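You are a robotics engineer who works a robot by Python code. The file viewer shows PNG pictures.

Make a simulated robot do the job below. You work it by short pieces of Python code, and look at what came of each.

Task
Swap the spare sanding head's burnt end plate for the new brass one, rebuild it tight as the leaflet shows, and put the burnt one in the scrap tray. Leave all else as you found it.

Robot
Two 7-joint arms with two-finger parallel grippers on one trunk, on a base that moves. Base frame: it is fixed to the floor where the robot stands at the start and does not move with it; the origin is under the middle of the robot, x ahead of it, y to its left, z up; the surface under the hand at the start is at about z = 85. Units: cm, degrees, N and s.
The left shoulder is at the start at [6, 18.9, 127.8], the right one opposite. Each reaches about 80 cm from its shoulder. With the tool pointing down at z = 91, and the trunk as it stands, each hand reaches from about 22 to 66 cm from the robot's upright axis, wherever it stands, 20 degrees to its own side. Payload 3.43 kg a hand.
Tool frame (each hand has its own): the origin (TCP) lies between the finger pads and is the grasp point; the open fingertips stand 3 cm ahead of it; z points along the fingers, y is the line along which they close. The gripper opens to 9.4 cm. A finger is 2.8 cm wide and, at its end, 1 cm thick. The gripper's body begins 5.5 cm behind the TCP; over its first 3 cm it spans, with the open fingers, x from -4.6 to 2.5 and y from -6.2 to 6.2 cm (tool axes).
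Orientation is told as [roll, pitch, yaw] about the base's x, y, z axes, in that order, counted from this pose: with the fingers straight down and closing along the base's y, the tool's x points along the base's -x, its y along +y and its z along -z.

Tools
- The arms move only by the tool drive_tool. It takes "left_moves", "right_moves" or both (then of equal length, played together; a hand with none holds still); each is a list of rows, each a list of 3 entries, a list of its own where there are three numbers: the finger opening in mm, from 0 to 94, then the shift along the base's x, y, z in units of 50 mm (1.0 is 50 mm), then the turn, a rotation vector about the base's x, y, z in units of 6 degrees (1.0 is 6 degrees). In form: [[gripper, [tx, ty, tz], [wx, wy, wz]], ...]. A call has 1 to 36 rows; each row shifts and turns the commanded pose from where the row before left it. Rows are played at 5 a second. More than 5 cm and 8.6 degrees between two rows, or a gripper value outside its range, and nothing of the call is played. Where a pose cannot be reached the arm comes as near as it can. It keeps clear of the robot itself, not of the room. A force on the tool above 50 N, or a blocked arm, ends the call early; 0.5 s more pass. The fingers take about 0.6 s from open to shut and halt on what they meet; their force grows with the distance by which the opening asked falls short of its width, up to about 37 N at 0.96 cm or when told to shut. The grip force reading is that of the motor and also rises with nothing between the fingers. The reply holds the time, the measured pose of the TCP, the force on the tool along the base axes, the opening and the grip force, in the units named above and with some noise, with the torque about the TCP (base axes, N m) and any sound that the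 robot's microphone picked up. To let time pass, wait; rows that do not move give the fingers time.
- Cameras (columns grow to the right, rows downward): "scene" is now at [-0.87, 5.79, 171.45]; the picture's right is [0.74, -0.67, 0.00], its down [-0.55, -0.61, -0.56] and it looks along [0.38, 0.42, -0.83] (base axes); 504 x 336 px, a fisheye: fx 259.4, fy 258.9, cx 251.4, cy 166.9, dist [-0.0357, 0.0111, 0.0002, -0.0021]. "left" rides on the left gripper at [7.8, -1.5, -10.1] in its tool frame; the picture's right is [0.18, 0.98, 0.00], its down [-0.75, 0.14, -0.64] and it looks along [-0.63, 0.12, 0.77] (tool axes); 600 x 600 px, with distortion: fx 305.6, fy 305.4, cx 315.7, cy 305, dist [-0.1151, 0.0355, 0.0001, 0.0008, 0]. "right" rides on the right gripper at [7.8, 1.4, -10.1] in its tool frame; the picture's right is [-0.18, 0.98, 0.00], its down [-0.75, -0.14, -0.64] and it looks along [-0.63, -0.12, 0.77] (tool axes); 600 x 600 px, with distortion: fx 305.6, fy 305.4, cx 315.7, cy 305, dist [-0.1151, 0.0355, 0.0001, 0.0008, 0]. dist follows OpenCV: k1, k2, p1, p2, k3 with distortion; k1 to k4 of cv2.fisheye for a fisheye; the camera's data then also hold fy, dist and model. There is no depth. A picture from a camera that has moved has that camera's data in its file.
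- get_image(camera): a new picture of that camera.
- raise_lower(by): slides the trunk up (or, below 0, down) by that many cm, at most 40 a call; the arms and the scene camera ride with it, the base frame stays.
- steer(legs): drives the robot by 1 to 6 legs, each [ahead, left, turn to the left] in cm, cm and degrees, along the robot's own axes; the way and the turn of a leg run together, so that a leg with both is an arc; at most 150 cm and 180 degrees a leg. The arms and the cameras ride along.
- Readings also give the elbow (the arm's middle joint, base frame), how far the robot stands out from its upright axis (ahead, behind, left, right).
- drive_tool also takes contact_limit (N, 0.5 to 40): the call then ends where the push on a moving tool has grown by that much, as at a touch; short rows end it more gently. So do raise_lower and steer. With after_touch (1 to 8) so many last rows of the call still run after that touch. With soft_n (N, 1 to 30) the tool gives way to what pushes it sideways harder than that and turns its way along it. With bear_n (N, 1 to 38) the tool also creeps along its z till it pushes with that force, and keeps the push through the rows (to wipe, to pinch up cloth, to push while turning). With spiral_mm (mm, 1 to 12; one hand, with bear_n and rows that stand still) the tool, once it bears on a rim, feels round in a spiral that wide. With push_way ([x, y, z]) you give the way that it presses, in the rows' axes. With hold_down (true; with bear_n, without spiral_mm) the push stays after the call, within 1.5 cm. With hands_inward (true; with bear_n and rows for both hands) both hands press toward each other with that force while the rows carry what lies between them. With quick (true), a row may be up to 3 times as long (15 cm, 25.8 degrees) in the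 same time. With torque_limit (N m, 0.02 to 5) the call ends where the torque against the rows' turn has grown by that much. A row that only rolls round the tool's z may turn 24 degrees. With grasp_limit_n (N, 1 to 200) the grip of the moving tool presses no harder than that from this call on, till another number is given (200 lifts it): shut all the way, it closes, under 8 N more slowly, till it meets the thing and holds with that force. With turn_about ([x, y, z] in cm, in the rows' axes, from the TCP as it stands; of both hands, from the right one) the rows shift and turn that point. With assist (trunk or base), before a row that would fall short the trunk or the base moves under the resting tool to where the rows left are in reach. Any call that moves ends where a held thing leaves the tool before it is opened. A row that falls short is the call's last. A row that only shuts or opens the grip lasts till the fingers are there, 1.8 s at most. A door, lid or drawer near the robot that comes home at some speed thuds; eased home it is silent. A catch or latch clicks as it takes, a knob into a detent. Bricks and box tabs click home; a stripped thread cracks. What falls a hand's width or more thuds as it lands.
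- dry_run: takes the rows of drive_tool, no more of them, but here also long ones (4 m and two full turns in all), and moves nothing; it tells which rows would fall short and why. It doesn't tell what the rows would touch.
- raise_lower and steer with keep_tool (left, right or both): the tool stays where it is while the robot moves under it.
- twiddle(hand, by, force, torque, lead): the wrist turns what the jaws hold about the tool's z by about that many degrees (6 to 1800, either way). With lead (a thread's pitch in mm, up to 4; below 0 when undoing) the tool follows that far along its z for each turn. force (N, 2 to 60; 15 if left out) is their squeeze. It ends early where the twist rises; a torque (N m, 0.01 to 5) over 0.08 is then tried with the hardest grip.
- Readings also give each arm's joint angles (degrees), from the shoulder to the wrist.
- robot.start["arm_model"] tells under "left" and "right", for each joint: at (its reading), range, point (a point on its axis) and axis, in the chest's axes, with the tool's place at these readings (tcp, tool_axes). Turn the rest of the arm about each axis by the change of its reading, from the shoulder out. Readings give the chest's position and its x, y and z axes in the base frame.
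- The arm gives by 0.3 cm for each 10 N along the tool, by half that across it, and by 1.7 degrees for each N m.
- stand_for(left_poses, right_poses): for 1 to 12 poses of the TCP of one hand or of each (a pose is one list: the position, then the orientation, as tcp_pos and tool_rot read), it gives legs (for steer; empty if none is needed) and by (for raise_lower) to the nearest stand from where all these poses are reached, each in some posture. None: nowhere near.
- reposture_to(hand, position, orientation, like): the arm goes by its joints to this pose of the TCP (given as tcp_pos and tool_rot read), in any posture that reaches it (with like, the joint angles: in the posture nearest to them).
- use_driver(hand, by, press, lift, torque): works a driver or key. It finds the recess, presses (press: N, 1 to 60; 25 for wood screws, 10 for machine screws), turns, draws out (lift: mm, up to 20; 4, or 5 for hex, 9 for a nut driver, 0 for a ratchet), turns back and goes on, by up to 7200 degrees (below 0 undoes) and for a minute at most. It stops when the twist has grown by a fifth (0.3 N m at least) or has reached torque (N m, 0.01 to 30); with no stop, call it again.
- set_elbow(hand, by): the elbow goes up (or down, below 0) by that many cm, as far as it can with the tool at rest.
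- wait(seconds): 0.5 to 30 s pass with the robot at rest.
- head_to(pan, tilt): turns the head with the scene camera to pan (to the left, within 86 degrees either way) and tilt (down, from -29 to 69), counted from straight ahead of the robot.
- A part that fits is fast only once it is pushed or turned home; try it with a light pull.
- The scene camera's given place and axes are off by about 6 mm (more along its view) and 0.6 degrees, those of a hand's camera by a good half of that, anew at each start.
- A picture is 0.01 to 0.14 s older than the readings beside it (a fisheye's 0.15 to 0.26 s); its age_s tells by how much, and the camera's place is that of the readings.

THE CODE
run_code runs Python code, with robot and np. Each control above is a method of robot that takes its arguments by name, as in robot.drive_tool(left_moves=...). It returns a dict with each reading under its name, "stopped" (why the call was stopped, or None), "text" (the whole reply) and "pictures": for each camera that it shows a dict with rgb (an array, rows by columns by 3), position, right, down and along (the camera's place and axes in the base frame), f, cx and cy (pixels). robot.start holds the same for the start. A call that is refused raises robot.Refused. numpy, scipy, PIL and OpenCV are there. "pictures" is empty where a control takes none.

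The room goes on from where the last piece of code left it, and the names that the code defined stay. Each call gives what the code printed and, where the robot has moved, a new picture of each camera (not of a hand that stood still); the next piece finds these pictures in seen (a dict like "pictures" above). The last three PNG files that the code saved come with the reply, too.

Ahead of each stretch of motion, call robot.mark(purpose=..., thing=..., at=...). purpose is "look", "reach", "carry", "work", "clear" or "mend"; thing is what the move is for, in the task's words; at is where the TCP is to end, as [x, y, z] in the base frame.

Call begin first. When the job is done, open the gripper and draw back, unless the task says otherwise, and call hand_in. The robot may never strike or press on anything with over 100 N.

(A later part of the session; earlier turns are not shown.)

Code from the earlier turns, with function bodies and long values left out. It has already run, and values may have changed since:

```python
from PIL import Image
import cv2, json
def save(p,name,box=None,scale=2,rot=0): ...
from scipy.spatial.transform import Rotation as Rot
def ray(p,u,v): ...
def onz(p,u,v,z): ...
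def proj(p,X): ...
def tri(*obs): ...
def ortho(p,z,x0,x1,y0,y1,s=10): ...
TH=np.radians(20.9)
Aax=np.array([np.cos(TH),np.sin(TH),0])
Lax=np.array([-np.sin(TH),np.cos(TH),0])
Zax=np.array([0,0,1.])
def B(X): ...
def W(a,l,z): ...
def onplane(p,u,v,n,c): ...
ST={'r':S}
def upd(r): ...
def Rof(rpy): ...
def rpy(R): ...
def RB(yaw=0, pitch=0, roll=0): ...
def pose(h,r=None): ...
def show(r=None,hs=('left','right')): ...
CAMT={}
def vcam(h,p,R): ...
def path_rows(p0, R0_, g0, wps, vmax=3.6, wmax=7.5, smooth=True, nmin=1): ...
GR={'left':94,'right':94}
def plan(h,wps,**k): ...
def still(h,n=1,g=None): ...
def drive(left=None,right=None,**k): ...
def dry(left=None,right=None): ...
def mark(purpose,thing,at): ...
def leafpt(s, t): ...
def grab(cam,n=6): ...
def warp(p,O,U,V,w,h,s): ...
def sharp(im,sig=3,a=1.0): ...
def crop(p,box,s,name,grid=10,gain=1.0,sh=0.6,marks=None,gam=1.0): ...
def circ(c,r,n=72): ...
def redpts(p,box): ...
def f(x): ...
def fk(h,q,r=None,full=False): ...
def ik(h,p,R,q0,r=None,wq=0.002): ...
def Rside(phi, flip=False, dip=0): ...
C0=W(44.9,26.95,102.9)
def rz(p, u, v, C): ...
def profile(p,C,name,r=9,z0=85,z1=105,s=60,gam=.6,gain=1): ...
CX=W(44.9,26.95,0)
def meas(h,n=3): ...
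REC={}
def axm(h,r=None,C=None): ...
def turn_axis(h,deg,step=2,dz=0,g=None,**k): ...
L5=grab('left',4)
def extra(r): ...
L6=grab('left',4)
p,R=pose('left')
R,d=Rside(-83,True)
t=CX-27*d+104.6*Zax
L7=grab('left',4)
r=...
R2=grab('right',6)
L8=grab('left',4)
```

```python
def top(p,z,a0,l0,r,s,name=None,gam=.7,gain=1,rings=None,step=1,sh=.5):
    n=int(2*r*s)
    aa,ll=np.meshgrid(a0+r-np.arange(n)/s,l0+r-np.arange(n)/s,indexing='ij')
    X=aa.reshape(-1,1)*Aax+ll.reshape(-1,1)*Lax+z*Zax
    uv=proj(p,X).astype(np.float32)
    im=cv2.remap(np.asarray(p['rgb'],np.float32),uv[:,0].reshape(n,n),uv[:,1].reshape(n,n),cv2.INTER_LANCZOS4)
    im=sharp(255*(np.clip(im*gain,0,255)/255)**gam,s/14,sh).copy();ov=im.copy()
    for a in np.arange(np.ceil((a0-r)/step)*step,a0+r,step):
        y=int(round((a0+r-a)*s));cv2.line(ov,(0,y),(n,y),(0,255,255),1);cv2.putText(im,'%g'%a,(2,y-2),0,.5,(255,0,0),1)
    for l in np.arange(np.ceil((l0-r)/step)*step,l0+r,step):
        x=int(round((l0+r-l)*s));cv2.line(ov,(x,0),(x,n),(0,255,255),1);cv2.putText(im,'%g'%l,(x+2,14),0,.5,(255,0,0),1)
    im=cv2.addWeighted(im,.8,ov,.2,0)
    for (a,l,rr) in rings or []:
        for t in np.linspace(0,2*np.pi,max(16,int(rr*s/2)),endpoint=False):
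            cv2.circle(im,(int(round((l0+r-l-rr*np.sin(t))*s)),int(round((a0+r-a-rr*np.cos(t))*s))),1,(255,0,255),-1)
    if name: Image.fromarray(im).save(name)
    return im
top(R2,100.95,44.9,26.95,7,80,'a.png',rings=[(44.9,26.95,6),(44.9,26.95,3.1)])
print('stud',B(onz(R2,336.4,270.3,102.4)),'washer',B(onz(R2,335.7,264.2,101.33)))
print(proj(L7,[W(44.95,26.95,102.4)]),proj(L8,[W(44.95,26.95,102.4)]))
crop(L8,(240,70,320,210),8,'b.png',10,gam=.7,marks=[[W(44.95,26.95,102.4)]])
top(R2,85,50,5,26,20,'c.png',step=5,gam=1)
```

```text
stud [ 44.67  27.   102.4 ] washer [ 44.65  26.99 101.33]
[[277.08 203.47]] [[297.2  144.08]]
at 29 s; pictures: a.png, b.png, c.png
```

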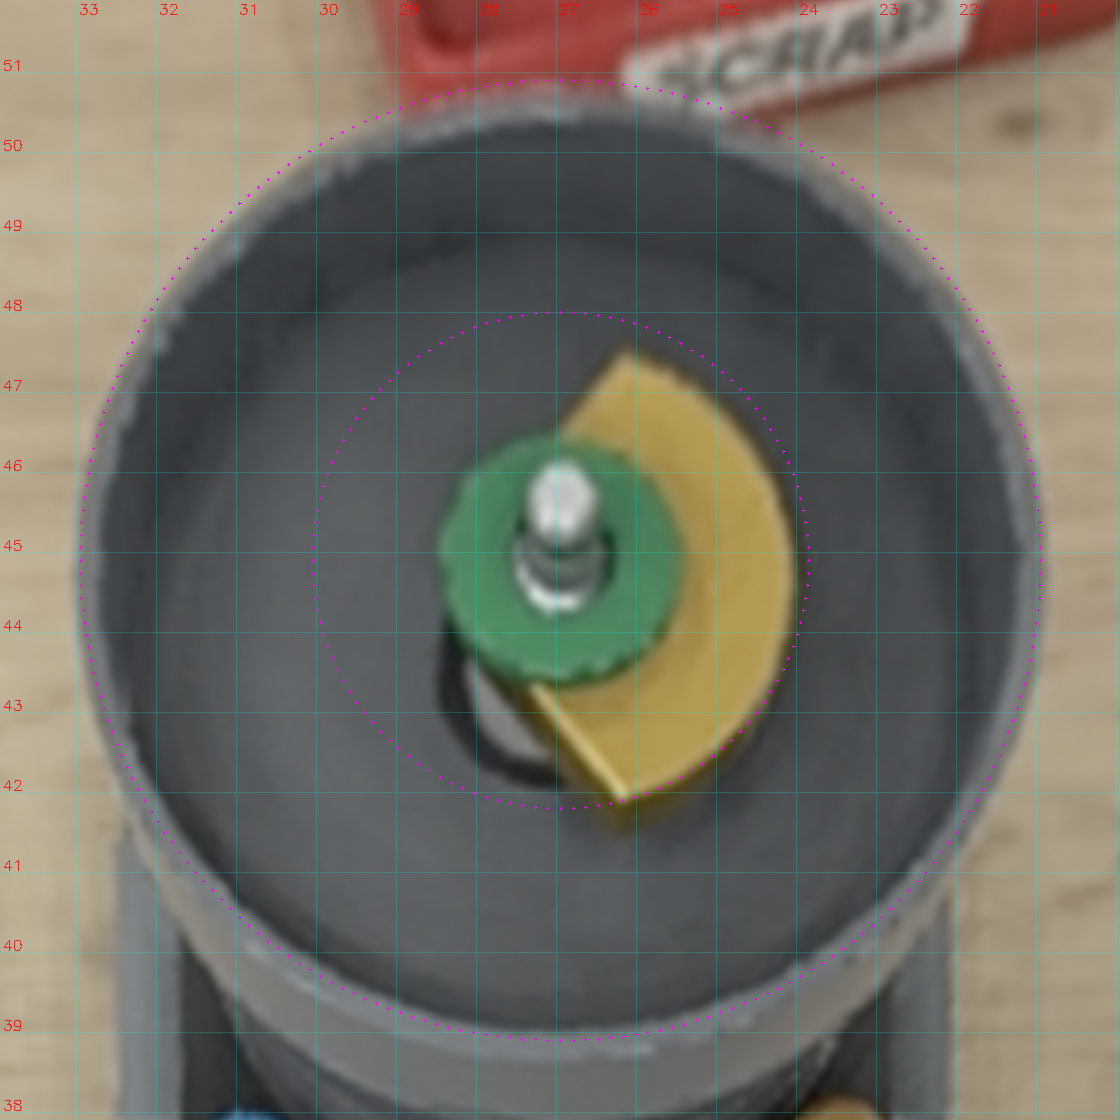

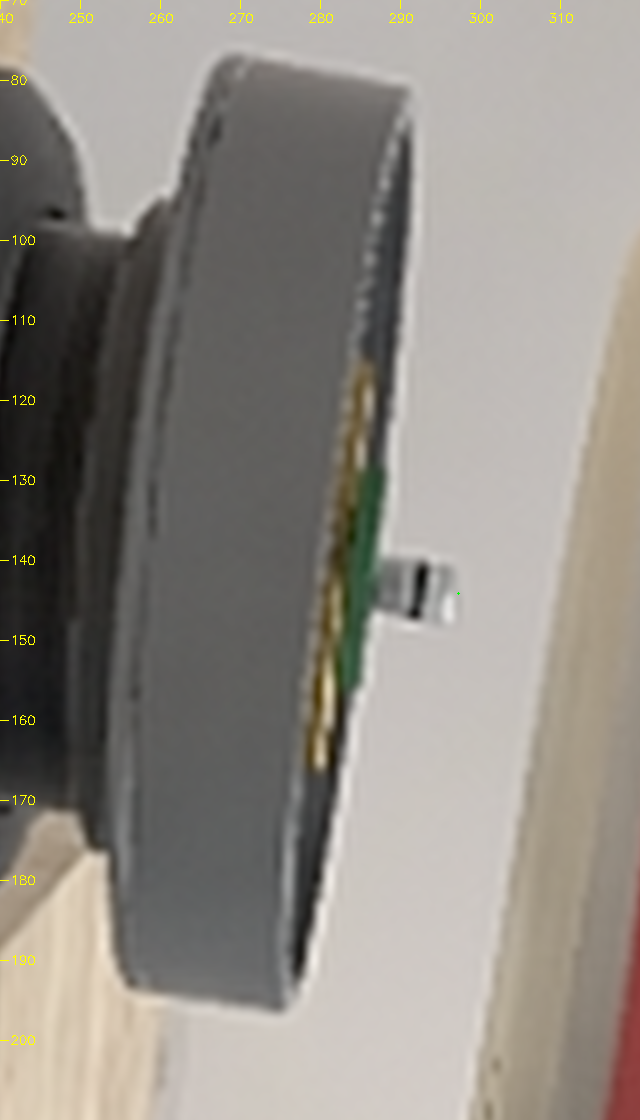

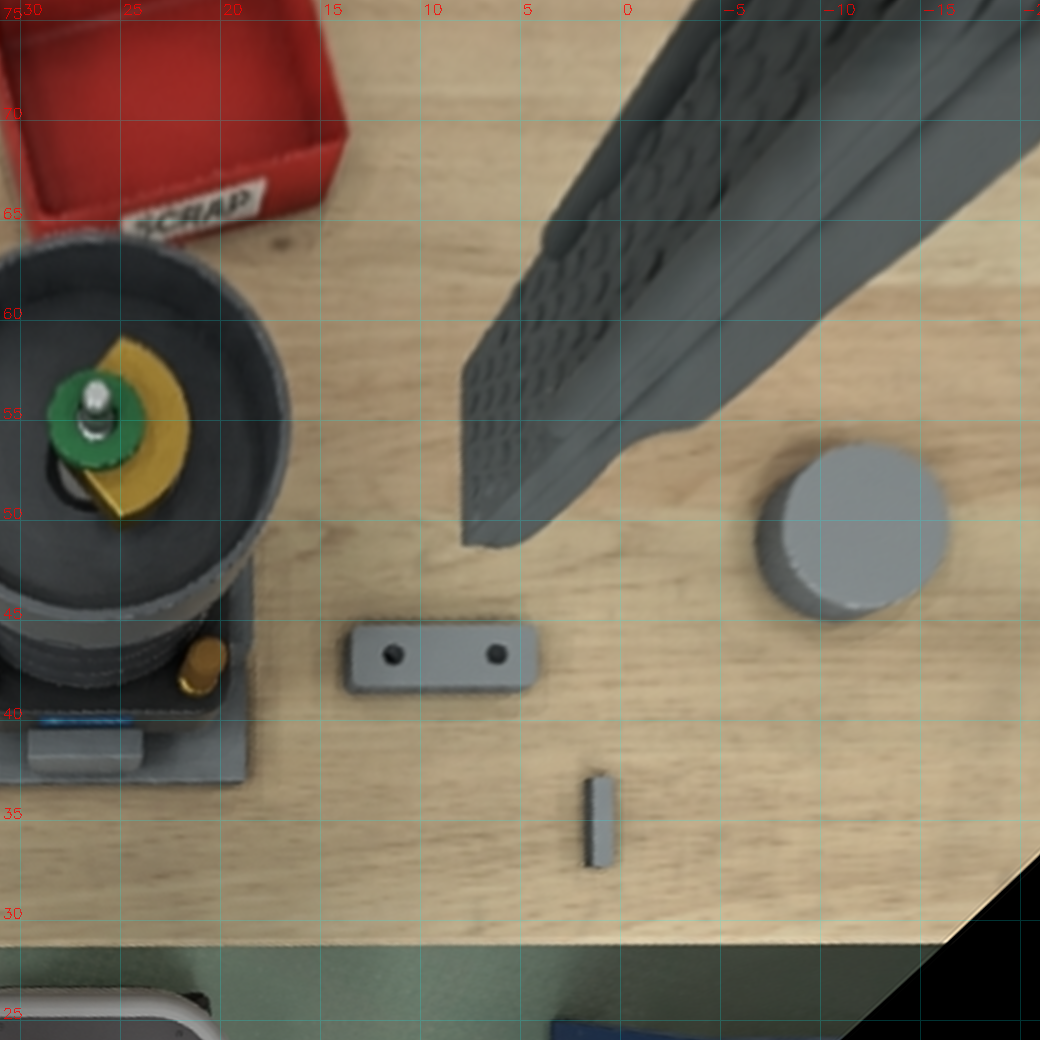

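```python
R0B=RB(0)
t=W(44.85,26.97,106.5)
mark('reach','green washer',W(44.85,26.97,104))
r=drive(right=plan('right',[(W(44,26.95,110),R0B,55),(t,R0B,42)],vmax=2.8));show(hs=['right'])
R3=grab('right',6);L9=grab('left',3)
top(R3,101.3,44.9,26.95,4,130,'a.png',rings=[(44.9,26.95,1.5)],step=.5)
crop(L9,(240,70,400,230),7,'b.png',10,gam=.7)
```

```text
t 31.3 stopped: None
right B [ 44.73  27.01 106.7 ] rpy [ 0.2  0.  -0.2] F [ 0.68  0.38 -0.3 ] M [ 0.01 -0.01 -0.02] w 4.19 gf 0.0 q [-27.2, 36.3, 16.1, 93.6, 0.4, 33.7, 26.9]
  > right joints allow a turn about the tool's z of: [140.0, -200.0]
at 31 s; pictures: scene, right, a.png, b.png
```

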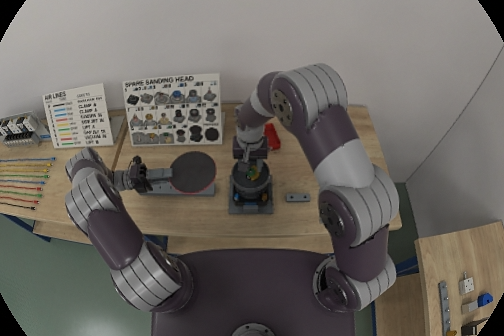

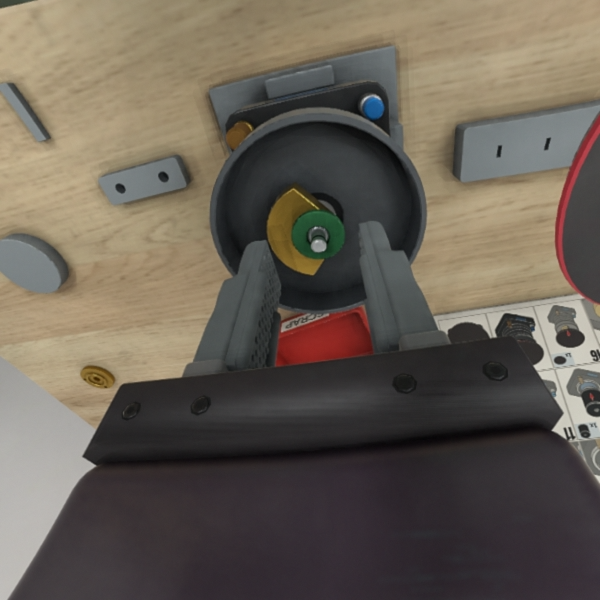

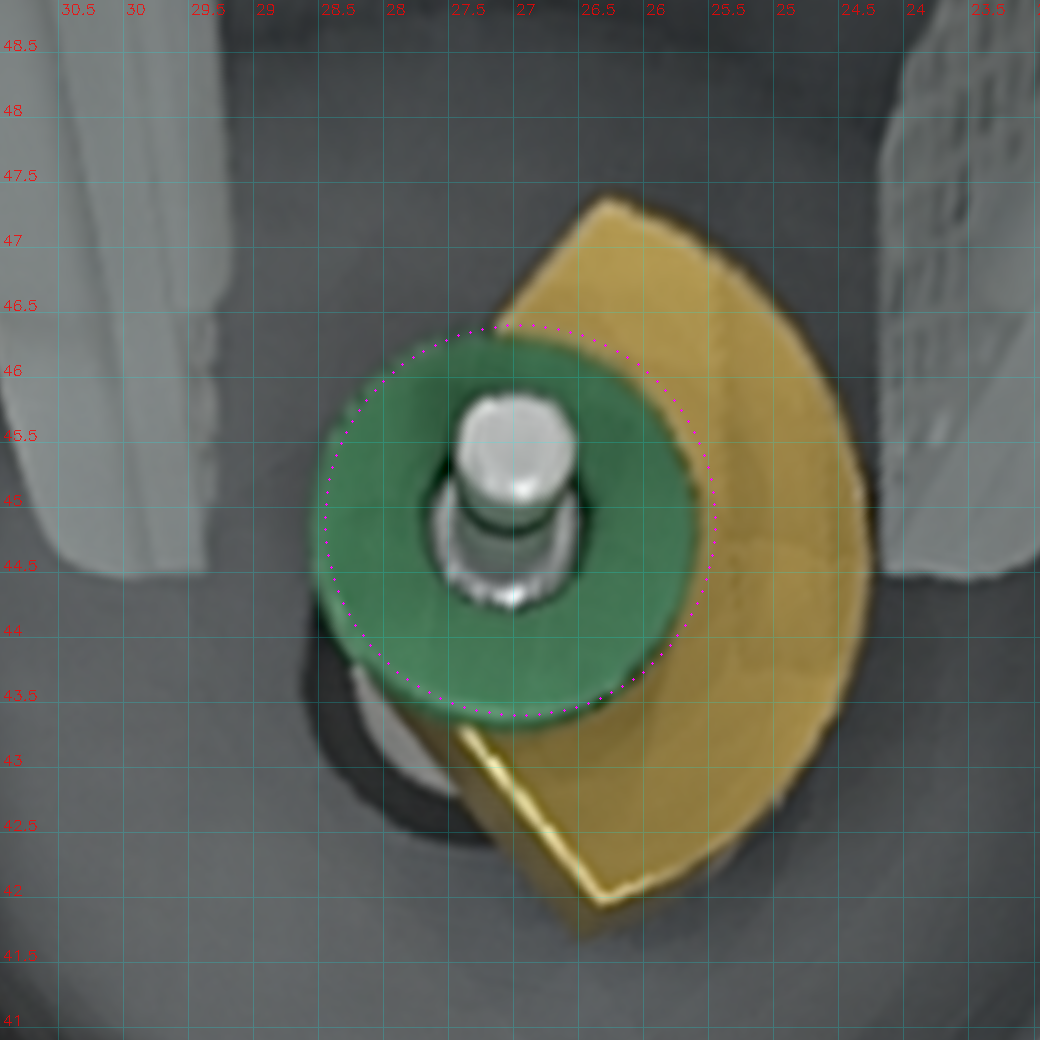

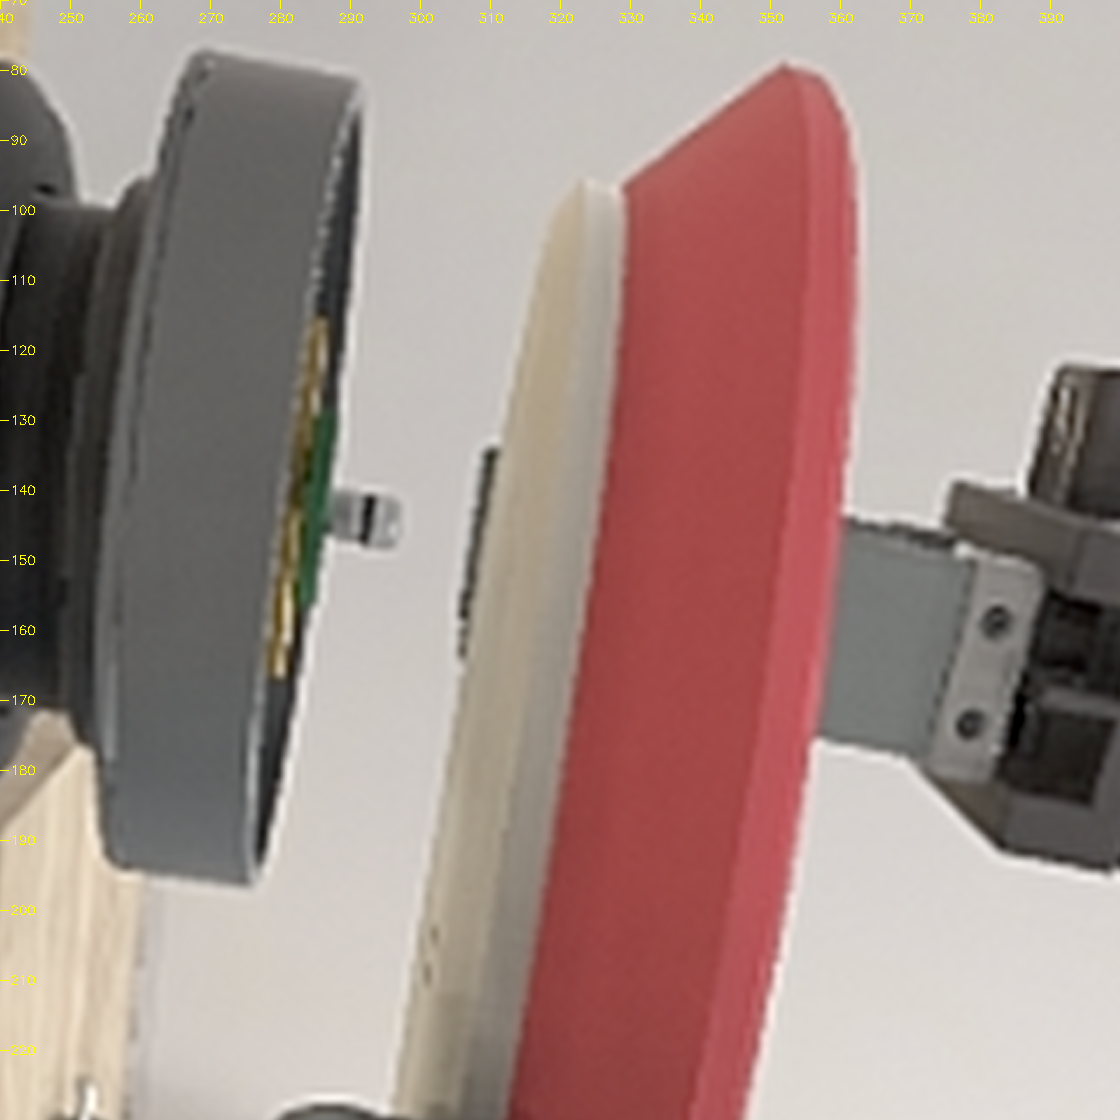

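```python
for i in range(4):
    r=upd(robot.wait(seconds=0.5));print(B(r['right_tcp_pos']),r['right_tool_rot'],B(r['right_ft_force']),B(r['left_tcp_pos']),r['left_tool_rot'],B(r['left_ft_force']),r['robot x, y, heading'],r['chest position'])
print(r['text'])
```

```text
[ 44.73  27.01 106.7 ] [0.2, 0.0, 20.7] [ 0.02 -0.22 -0.5 ] [ 41.61  53.97 104.43] [90.0, 0.4, -152.0] [ 1.28  0.26 -2.3 ] [-8.29, 24.92, 20.7] [-8.27, 25.13, 127.95]
[ 44.73  27.01 106.7 ] [0.2, 0.0, 20.7] [ 0.19  0.78 -0.1 ] [ 41.6   53.97 104.43] [90.0, 0.4, -152.0] [ 0.32 -0.01 -2.  ] [-8.29, 24.92, 20.7] [-8.27, 25.13, 127.95]
[ 44.73  27.   106.7 ] [0.2, 0.0, 20.7] [0.59 0.42 0.1 ] [ 41.6   53.96 104.43] [90.0, 0.4, -152.0] [ 0.2   0.24 -1.2 ] [-8.29, 24.92, 20.7] [-8.27, 25.13, 127.95]
[ 44.73  27.01 106.7 ] [0.2, 0.0, 20.7] [-0.29 -0.21 -0.3 ] [ 41.6   53.96 104.43] [90.0, 0.4, -152.0] [ 0.88 -0.23 -1.6 ] [-8.29, 24.92, 20.7] [-8.27, 25.13, 127.95]
clock: 33.4
left_tcp_pos: [19.61, 65.25, 104.43]
left_tool_rot: [90.0, 0.4, -152.0]
left_ft_force: [0.9, 0.1, -1.6]
left_mean force: [-0.04, -0.53, -1.68]
left_moment: [0.14, 0.06, 0.0]
left_grip_width: 1.8
left_finger_force: 36.6
left_joint angles: [42.4, 65.7, 34.3, 57.5, -123.2, -102.7, -71.8]
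left_elbow: [3.56, 70.71, 128.57]
right_tcp_pos: [32.15, 41.19, 106.7]
right_tool_rot: [0.2, 0.0, 20.7]
right_ft_force: [-0.2, -0.3, -0.3]
right_mean force: [0.1, -0.03, -0.14]
right_moment: [0.01, 0.02, -0.03]
right_grip_width: 4.19
right_finger_force: 0.0
right_joint angles: [-27.2, 36.3, 16.1, 93.6, 0.4, 33.7, 26.9]
right_elbow: [20.29, 27.23, 147.58]
trunk travel left (down, up): [-85.3, 13.7]
robot x, y, heading: [-8.29, 24.92, 20.7]
stands out: [49.5, 26.2, 52.4, 27.5]
chest position: [-8.27, 25.13, 127.95]
chest axes: [[0.9348, 0.3553, -0.002], [-0.3553, 0.9348, -0.0015], [0.0013, 0.0021, 1.0]]
head pan, tilt: [0.0, 58.0]
at 33 s; pictures: scene
```

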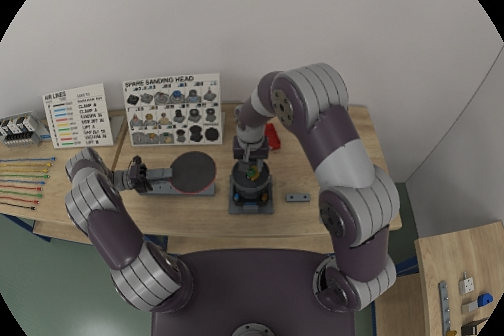

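```python
def rel(h,dv,n=1,g=None,w=(0,0,0)):
    g=GR[h] if g is None else g
    return [[g,[float(x)/5/n for x in dv],[float(x)/6/n for x in w]] for _ in range(n)]
def Fm(h,r=None):
    r=r or ST['r'];return np.array(r.get(h+'_mean force',r[h+'_ft_force']),float)
def sh(h='right',tag=''):
    r=ST['r'];e=np.array(r[h+'_tool_rot'],float);e[2]-=np.degrees(TH)
    print(tag,h[0],'B',B(r[h+'_tcp_pos']),'rpy',e,'F',B(Fm(h)),'M',B(r[h+'_moment']),'w',r[h+'_grip_width'],'gf',r[h+'_finger_force'],[x[:110] for x in extra(r)])
AX=np.array([44.9,27.03])
mark('reach','green washer',W(*AX,104))
rows=plan('right',[(W(*AX,104.5),R0B,40)],vmax=1.0,smooth=False)+rel('right',[0,0,-.9],6,g=40)
r=drive(right=rows,contact_limit=2.5);sh()
```

```text
r B [ 45.05  26.88 103.81] rpy [-0.2  0.4  0.2] F [-0.78  0.19  0.1 ] M [-0.02  0.02 -0.02] w 3.98 gf 0.1 ['stopped in row 9 (right hand): the force on the tool changed by as much as was asked; the commanded pose now l']
at 36 s; pictures: scene, right
```

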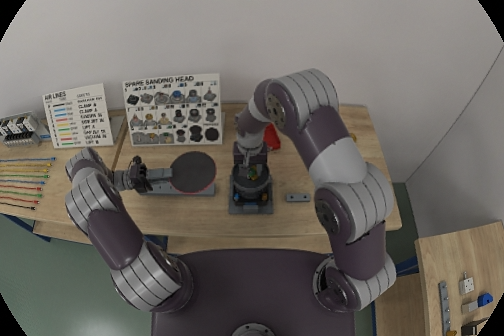

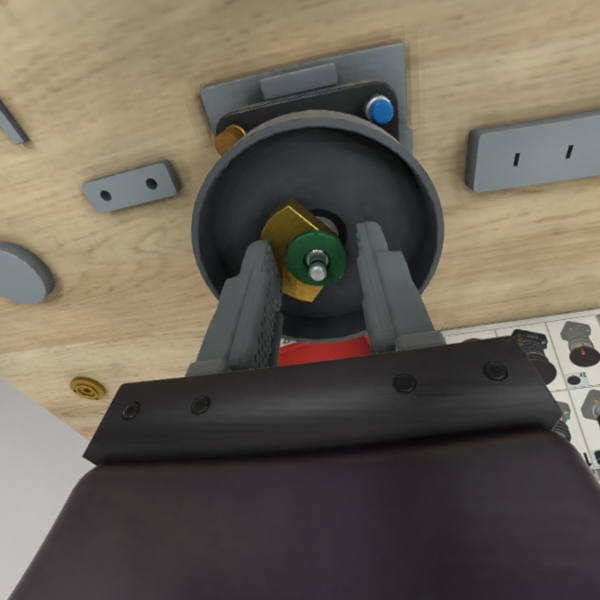

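```python
R4=grab('right',5)
def nominal(sign):
    # camera axes in the tool frame, from the readings so far
    return None
P,R=pose('right')
Ms=[np.stack([CAMT['right'][k] for k in('right','down','along')],1),R.T@np.stack([R4[k] for k in('right','down','along')],1),Rof([0.2,0,20.7]).T@np.stack([R3[k] for k in('right','down','along')],1),Rof([-0.1,0,20.8]).T@np.stack([R2[k] for k in('right','down','along')],1)]
rr=Rot.from_matrix(np.array(Ms));Mm=rr.mean();print([np.degrees((x*Mm.inv()).as_rotvec()) for x in rr]);Mm=Mm.as_matrix()
print(R.T@(R4['position']-P),Rof([0.2,0,20.7]).T@(R3['position']-W(44.73,27.01,106.7)))
TC={'right':dict(position=np.array([7.8-.09,1.4,-10.1]),right=Mm[:,0],down=Mm[:,1],along=Mm[:,2])}
def tcam(h,p):
    c=dict(p);c.update(TC[h]);return c
def hcam(h,p):
    # picture with the camera put in a hand-aligned frame: TCP at the origin, 'a' = tool -x, 'l' = tool y, z up
    c=dict(p)
    for k,v in TC[h].items(): c[k]=R0B@v
    return c
top(hcam('right',R4),-2.6,0,0,3,170,'a.png',rings=[(0,0,1.5)],step=.5)
top(hcam('right',R4),-3,0,0,3,170,'b.png',step=.5)
```

```text
[array([-0.02,  0.  ,  0.02]), array([-0.08, -0.06, -0.06]), array([-0.03,  0.02,  0.  ]), array([0.12, 0.04, 0.03])]
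[ 7.87  1.43 -9.99] [  7.68   1.36 -10.06]
at 36 s; pictures: a.png, b.png
```

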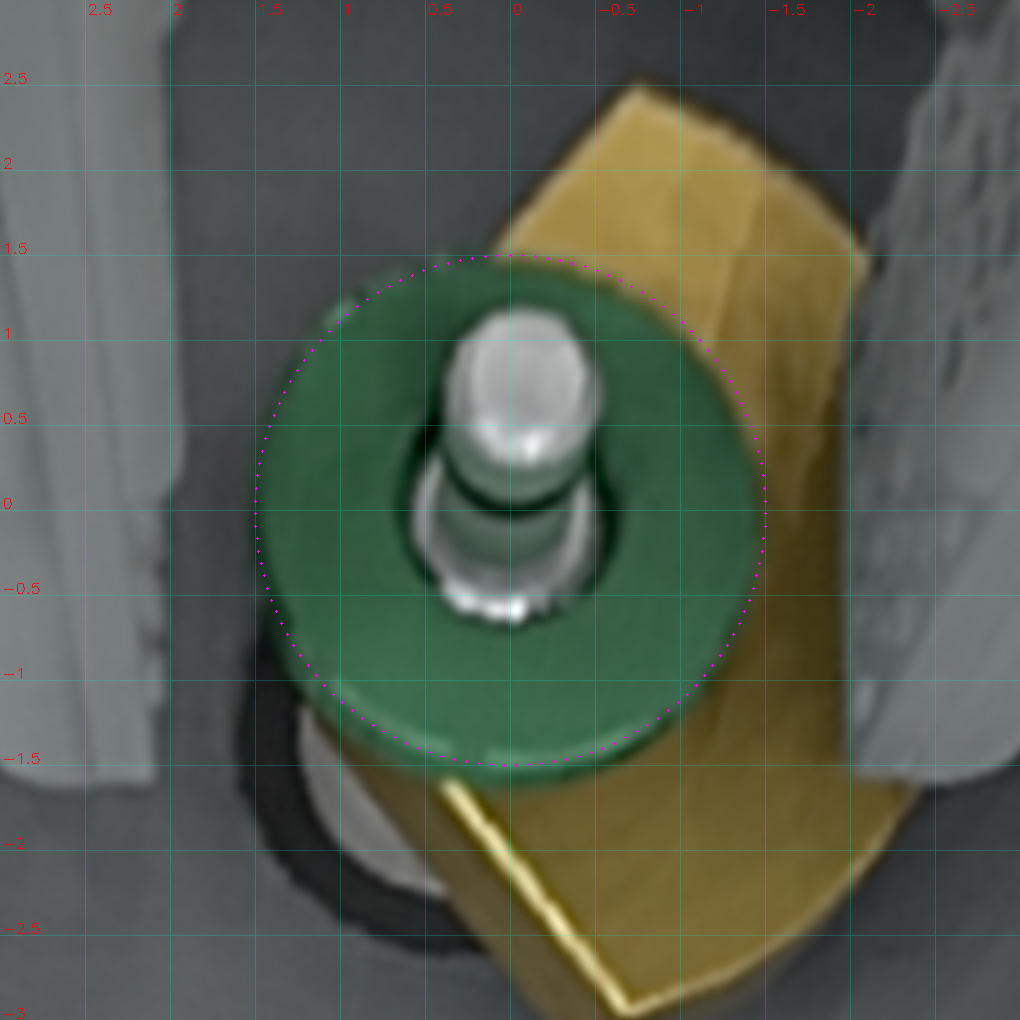

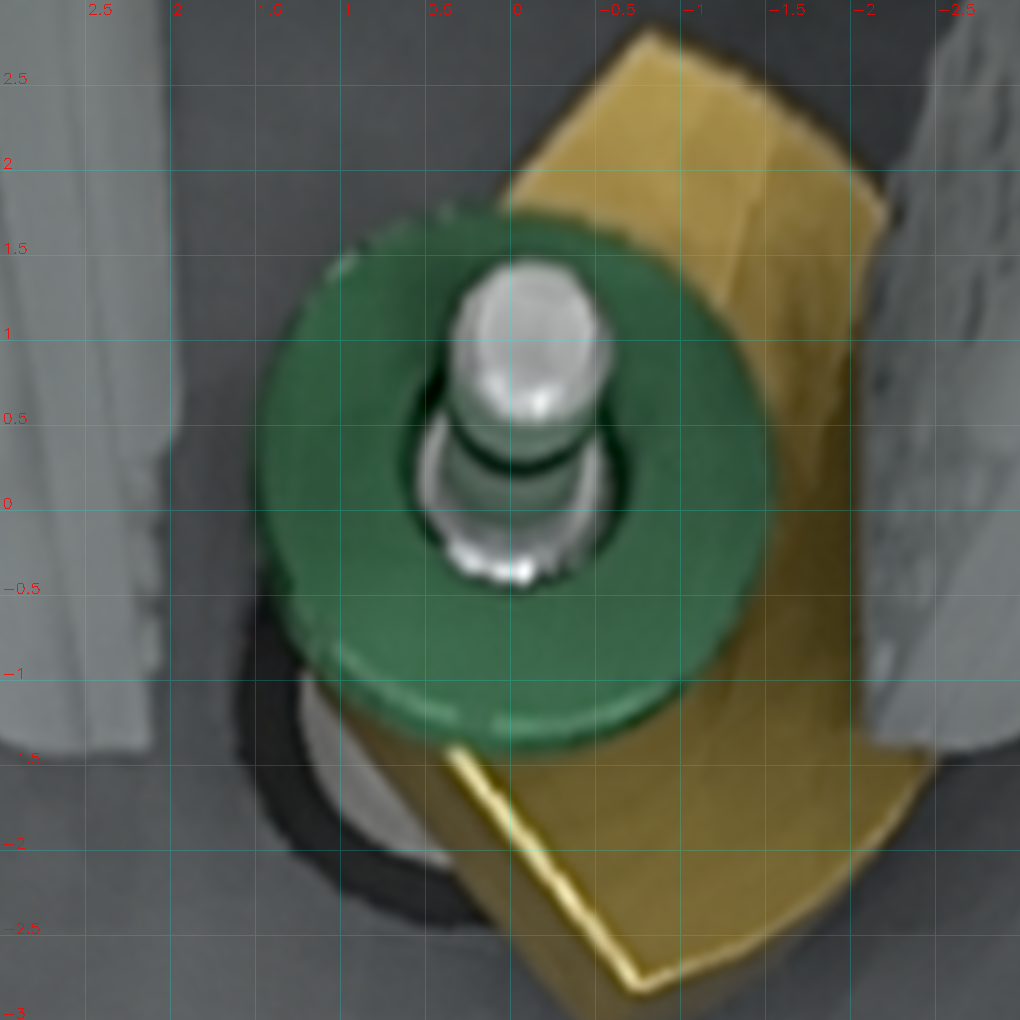

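```python
AX=np.array([44.95,26.97])
mark('reach','green washer',W(*AX,103.9))
r=drive(right=rel('right',[0,0,.05],1,g=33)+still('right',1,28)+still('right',3,24));sh()
REC['washer']=pose('right')
mark('carry','green washer',W(*AX,106.5))
r=drive(right=[[24,[0,0,z/5],[0,0,0]] for z in(.3,.5,.7,.7,.5)],contact_limit=5);sh()
R5=grab('right',4)
top(hcam('right',R5),-2.6,0,0,3,150,'a.png',rings=[(0,0,1.5)],step=.5)
```

```text
r B [ 45.06  26.92 103.86] rpy [-0.3 -0.1  0.2] F [0.05 0.18 0.14] M [-0.01  0.01  0.  ] w 2.85 gf 16.2 []
 r B [ 45.03  26.93 106.51] rpy [-0.3 -0.1  0.2] F [ 0.87  0.31 -0.4 ] M [-0.04 -0.03  0.01] w 2.85 gf 16.7 []
at 39 s; pictures: scene, right, a.png
```

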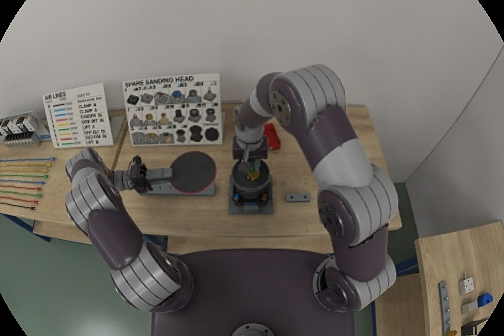

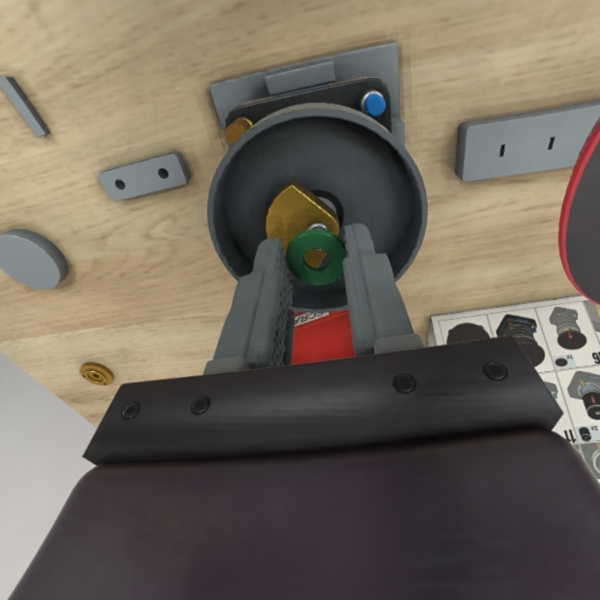

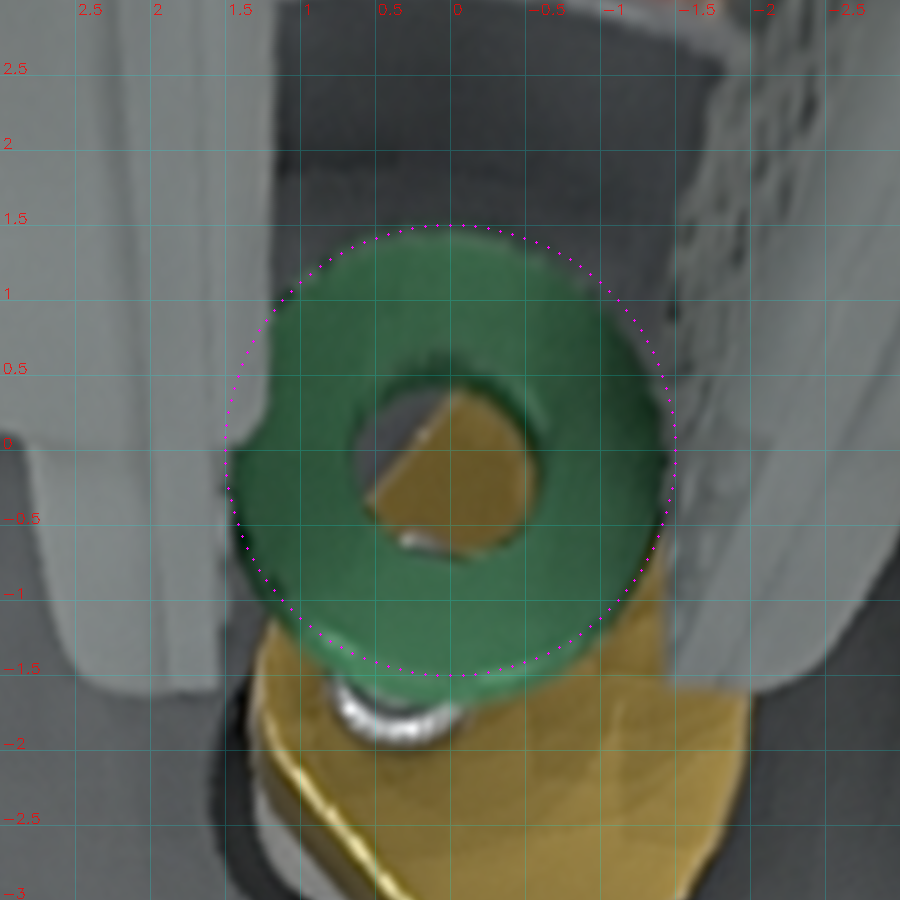

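```python
def rounded(p0,wps,rad=3.0):
    # cut the inner corners of a way of (pos,R,grip) points
    out=[];P=[np.array(p0,float)]+[np.array(w[0],float) for w in wps]
    for i,w in enumerate(wps):
        if i==len(wps)-1: out.append(w);break
        a,b,c=P[i],P[i+1],P[i+2];la,lc=np.linalg.norm(a-b),np.linalg.norm(c-b)
        rr=min(rad,.45*la,.45*lc)
        if rr<.2: out.append(w);continue
        s,e=b+(a-b)/la*rr,b+(c-b)/lc*rr
        for t in(0,.25,.5,.75,1): out.append(((1-t)**2*s+2*t*(1-t)*b+t*t*e,)+tuple(w[1:]))
    return out
def fly(h,wps,rad=3.0,**k): return plan(h,rounded(pose(h)[0],wps,rad),**k)
def touch(h,dist,step=.2,lim=2.5,**k):
    n=int(np.ceil(dist/step));return drive(**{h:rel(h,[0,0,-dist],n)},contact_limit=lim,**k)
SP={'washer':(49.5,11.5)}
mark('carry','green washer',W(*SP['washer'],88.05))
r=drive(right=fly('right',[(W(49,12.5,106),R0B),(W(*SP['washer'],88.8),R0B)],rad=7));sh()
r=touch('right',1.3);sh()
```

```text
r B [49.36 11.45 88.79] rpy [ 0.3  0.3 -0.1] F [-0.56  0.21  0.8 ] M [ 0.02 -0.02  0.06] w 2.85 gf 16.9 []
 r B [49.5  11.51 88.08] rpy [ 0.3  0.3 -0.1] F [ 0.06 -0.13  0.2 ] M [-0.02  0.01 -0.04] w 2.85 gf 16.5 ['stopped in row 7 (right hand): the force on the tool changed by as much as was asked; the commanded pose now l']
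at 43 s; pictures: scene, right
```

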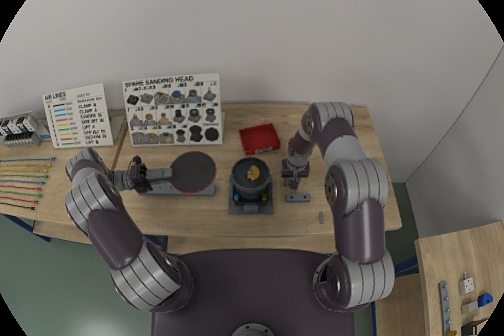

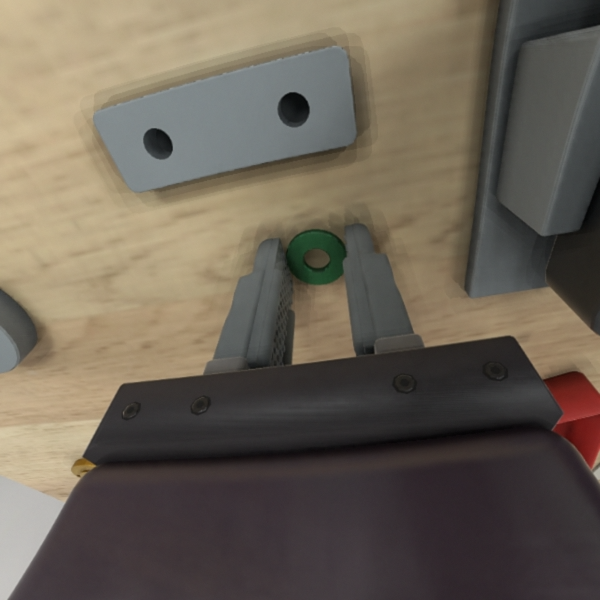

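```python
REC['washer_put']=pose('right')
mark('clear','green washer',W(*SP['washer'],92))
r=drive(right=still('right',1,34)+still('right',1,40))
t=W(44.95,26.07,106.5)
mark('reach','counterweight',W(44.95,26.07,103))
r=drive(right=fly('right',[(W(49.3,12,107),R0B,46),(t,R0B,52)],rad=7));sh()
R6=grab('right',5)
top(hcam('right',R6),100.87-pose('right')[0][2],0,0,4,130,'a.png',step=.5)
```

```text
r B [ 44.84  26.15 106.44] rpy [ 0.  -0.2  0. ] F [-0.12  0.26 -0.8 ] M [-0.04 -0.01 -0.01] w 5.18 gf 0.1 []
at 47 s; pictures: scene, right, a.png
```

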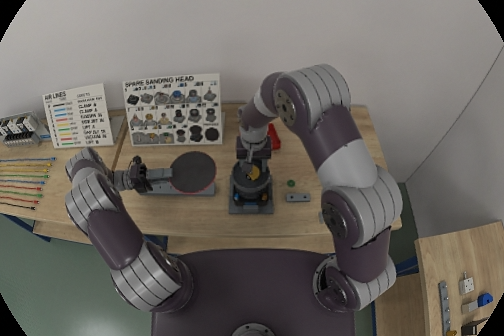

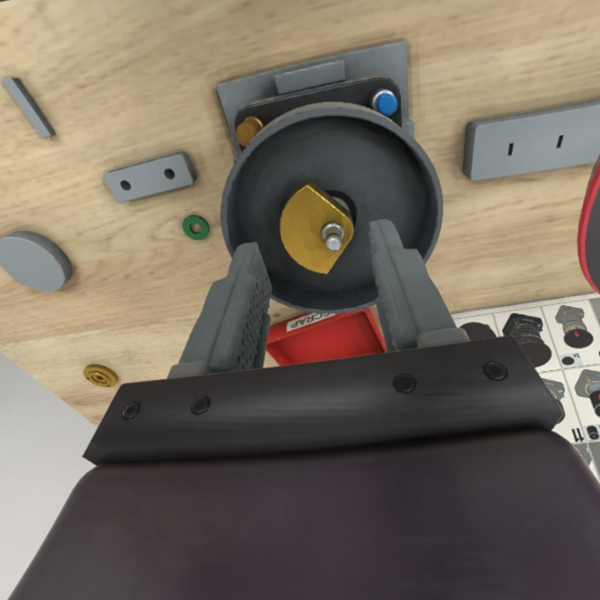

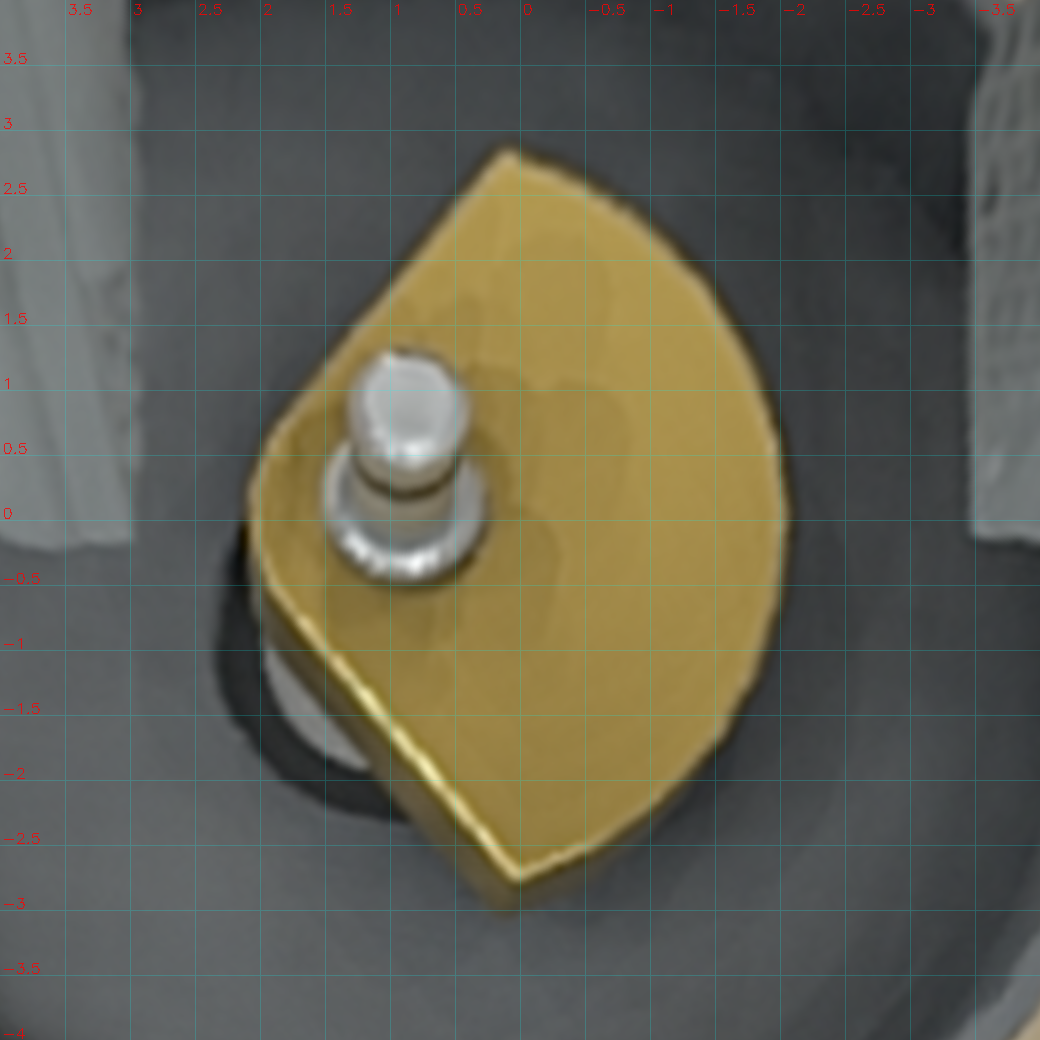

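```python
def descend(h,dv,g=None):
    dv=np.array(dv,float);L=np.linalg.norm(dv);n=max(3,int(np.ceil(L/1.3))+1)
    w=np.ones(n);w[0]=.7;w[-1]=.4;w/=w.sum()
    return [[GR[h] if g is None else g,list(map(float,dv*x/5)),[0,0,0]] for x in w]
r=drive(right=descend('right',W(.04,0,-3.52),50)+still('right',1,43)+still('right',3,33));sh()
REC['cw']=pose('right')
mark('carry','counterweight',W(44.95,26.07,106.5))
r=drive(right=[[33,[0,0,z/5],[0,0,0]] for z in(.2,.3,.5,.7,.7,.7,.5)],contact_limit=6);sh()
R7=grab('right',4)
top(hcam('right',R7),-2.08,0,0,4,130,'a.png',step=.5)
```

```text
r B [ 45.08  26.   102.88] rpy [ 0.2 -0.4  0. ] F [-0.21  0.01  0.19] M [ 0.02 -0.01  0.01] w 4.02 gf 22.4 []
 r B [ 45.03  26.04 106.39] rpy [ 0.2 -0.4  0. ] F [-0.5   0.08 -1.6 ] M [ 0.02 -0.02  0.  ] w 4.02 gf 22.0 []
at 51 s; pictures: scene, right, a.png
```

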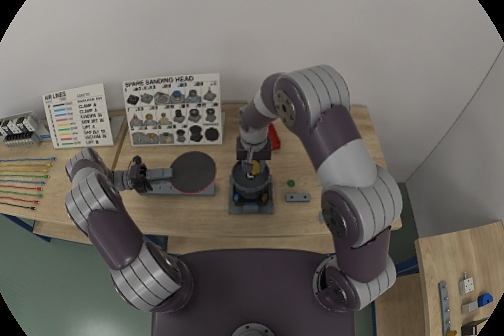

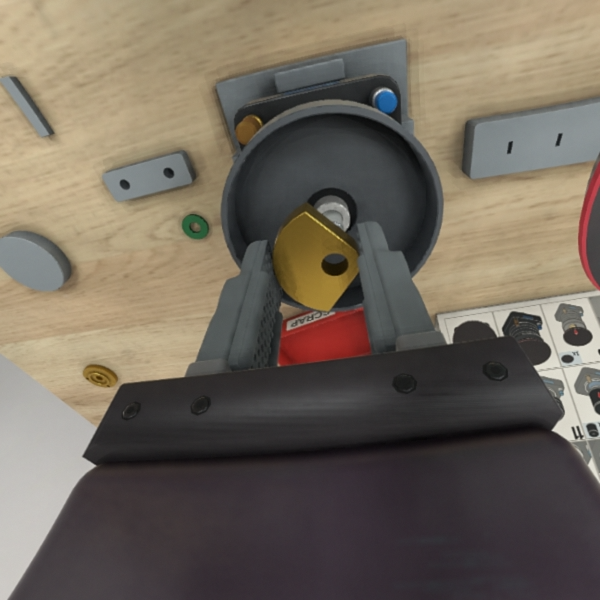

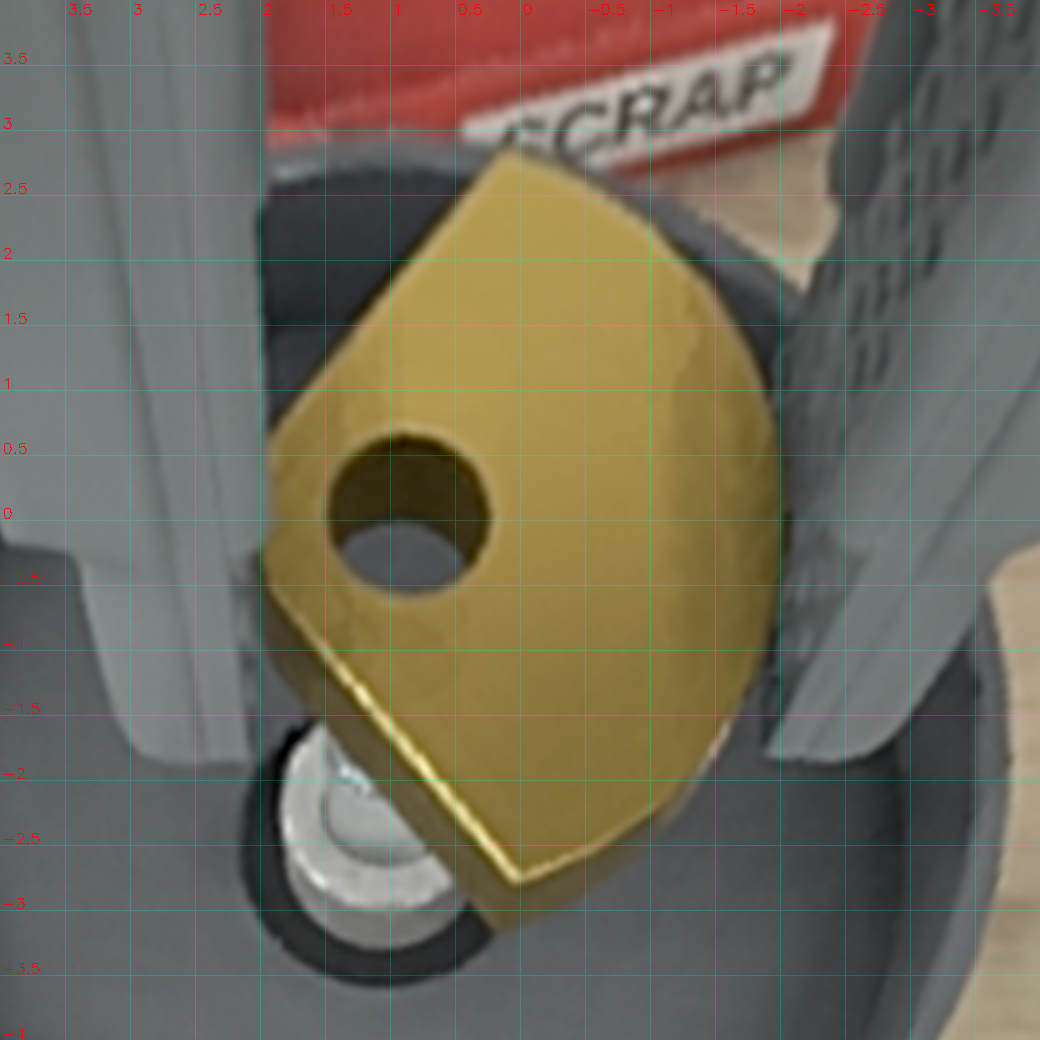

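```python
SP['cw']=(49.5,3.0)
mark('carry','counterweight',W(*SP['cw'],88.25))
r=drive(right=fly('right',[(W(49,4,106),R0B),(W(*SP['cw'],88.9),R0B)],rad=8));sh()
r=touch('right',1.2,lim=3);sh()
if r['stopped']:
    REC['cw_put']=pose('right')
    mark('clear','counterweight',W(*SP['cw'],92))
    r=drive(right=still('right',1,45)+still('right',1,52))
    t=W(*AX,106.5)
    mark('reach','spacer',W(*AX,102))
    r=drive(right=fly('right',[(W(49.3,3.5,94),R0B,52),(W(48,9,107),R0B,42),(t,R0B,32)],rad=7));sh()
    R8=grab('right',5)
    top(hcam('right',R8),99.75-pose('right')[0][2],0,0,3,170,'a.png',step=.5)
```

```text
r B [49.43  2.98 88.97] rpy [-0.1  0.1 -0.1] F [ 0.95  0.81 -1.2 ] M [-0.03  0.01  0.  ] w 4.02 gf 22.3 []
 r B [49.39  3.02 88.04] rpy [-0.1  0.1 -0.1] F [-0.49  0.4  -0.6 ] M [-0.01  0.   -0.04] w 4.02 gf 22.6 ['stopped in row 6 (right hand): the force on the tool changed by as much as was asked; the commanded pose now l']
 r B [ 44.91  27.   106.54] rpy [0.2 0.  0. ] F [ 0.11  0.28 -0.2 ] M [-0.02  0.03  0.01] w 3.24 gf 0.1 []
at 60 s; pictures: scene, right, a.png
```

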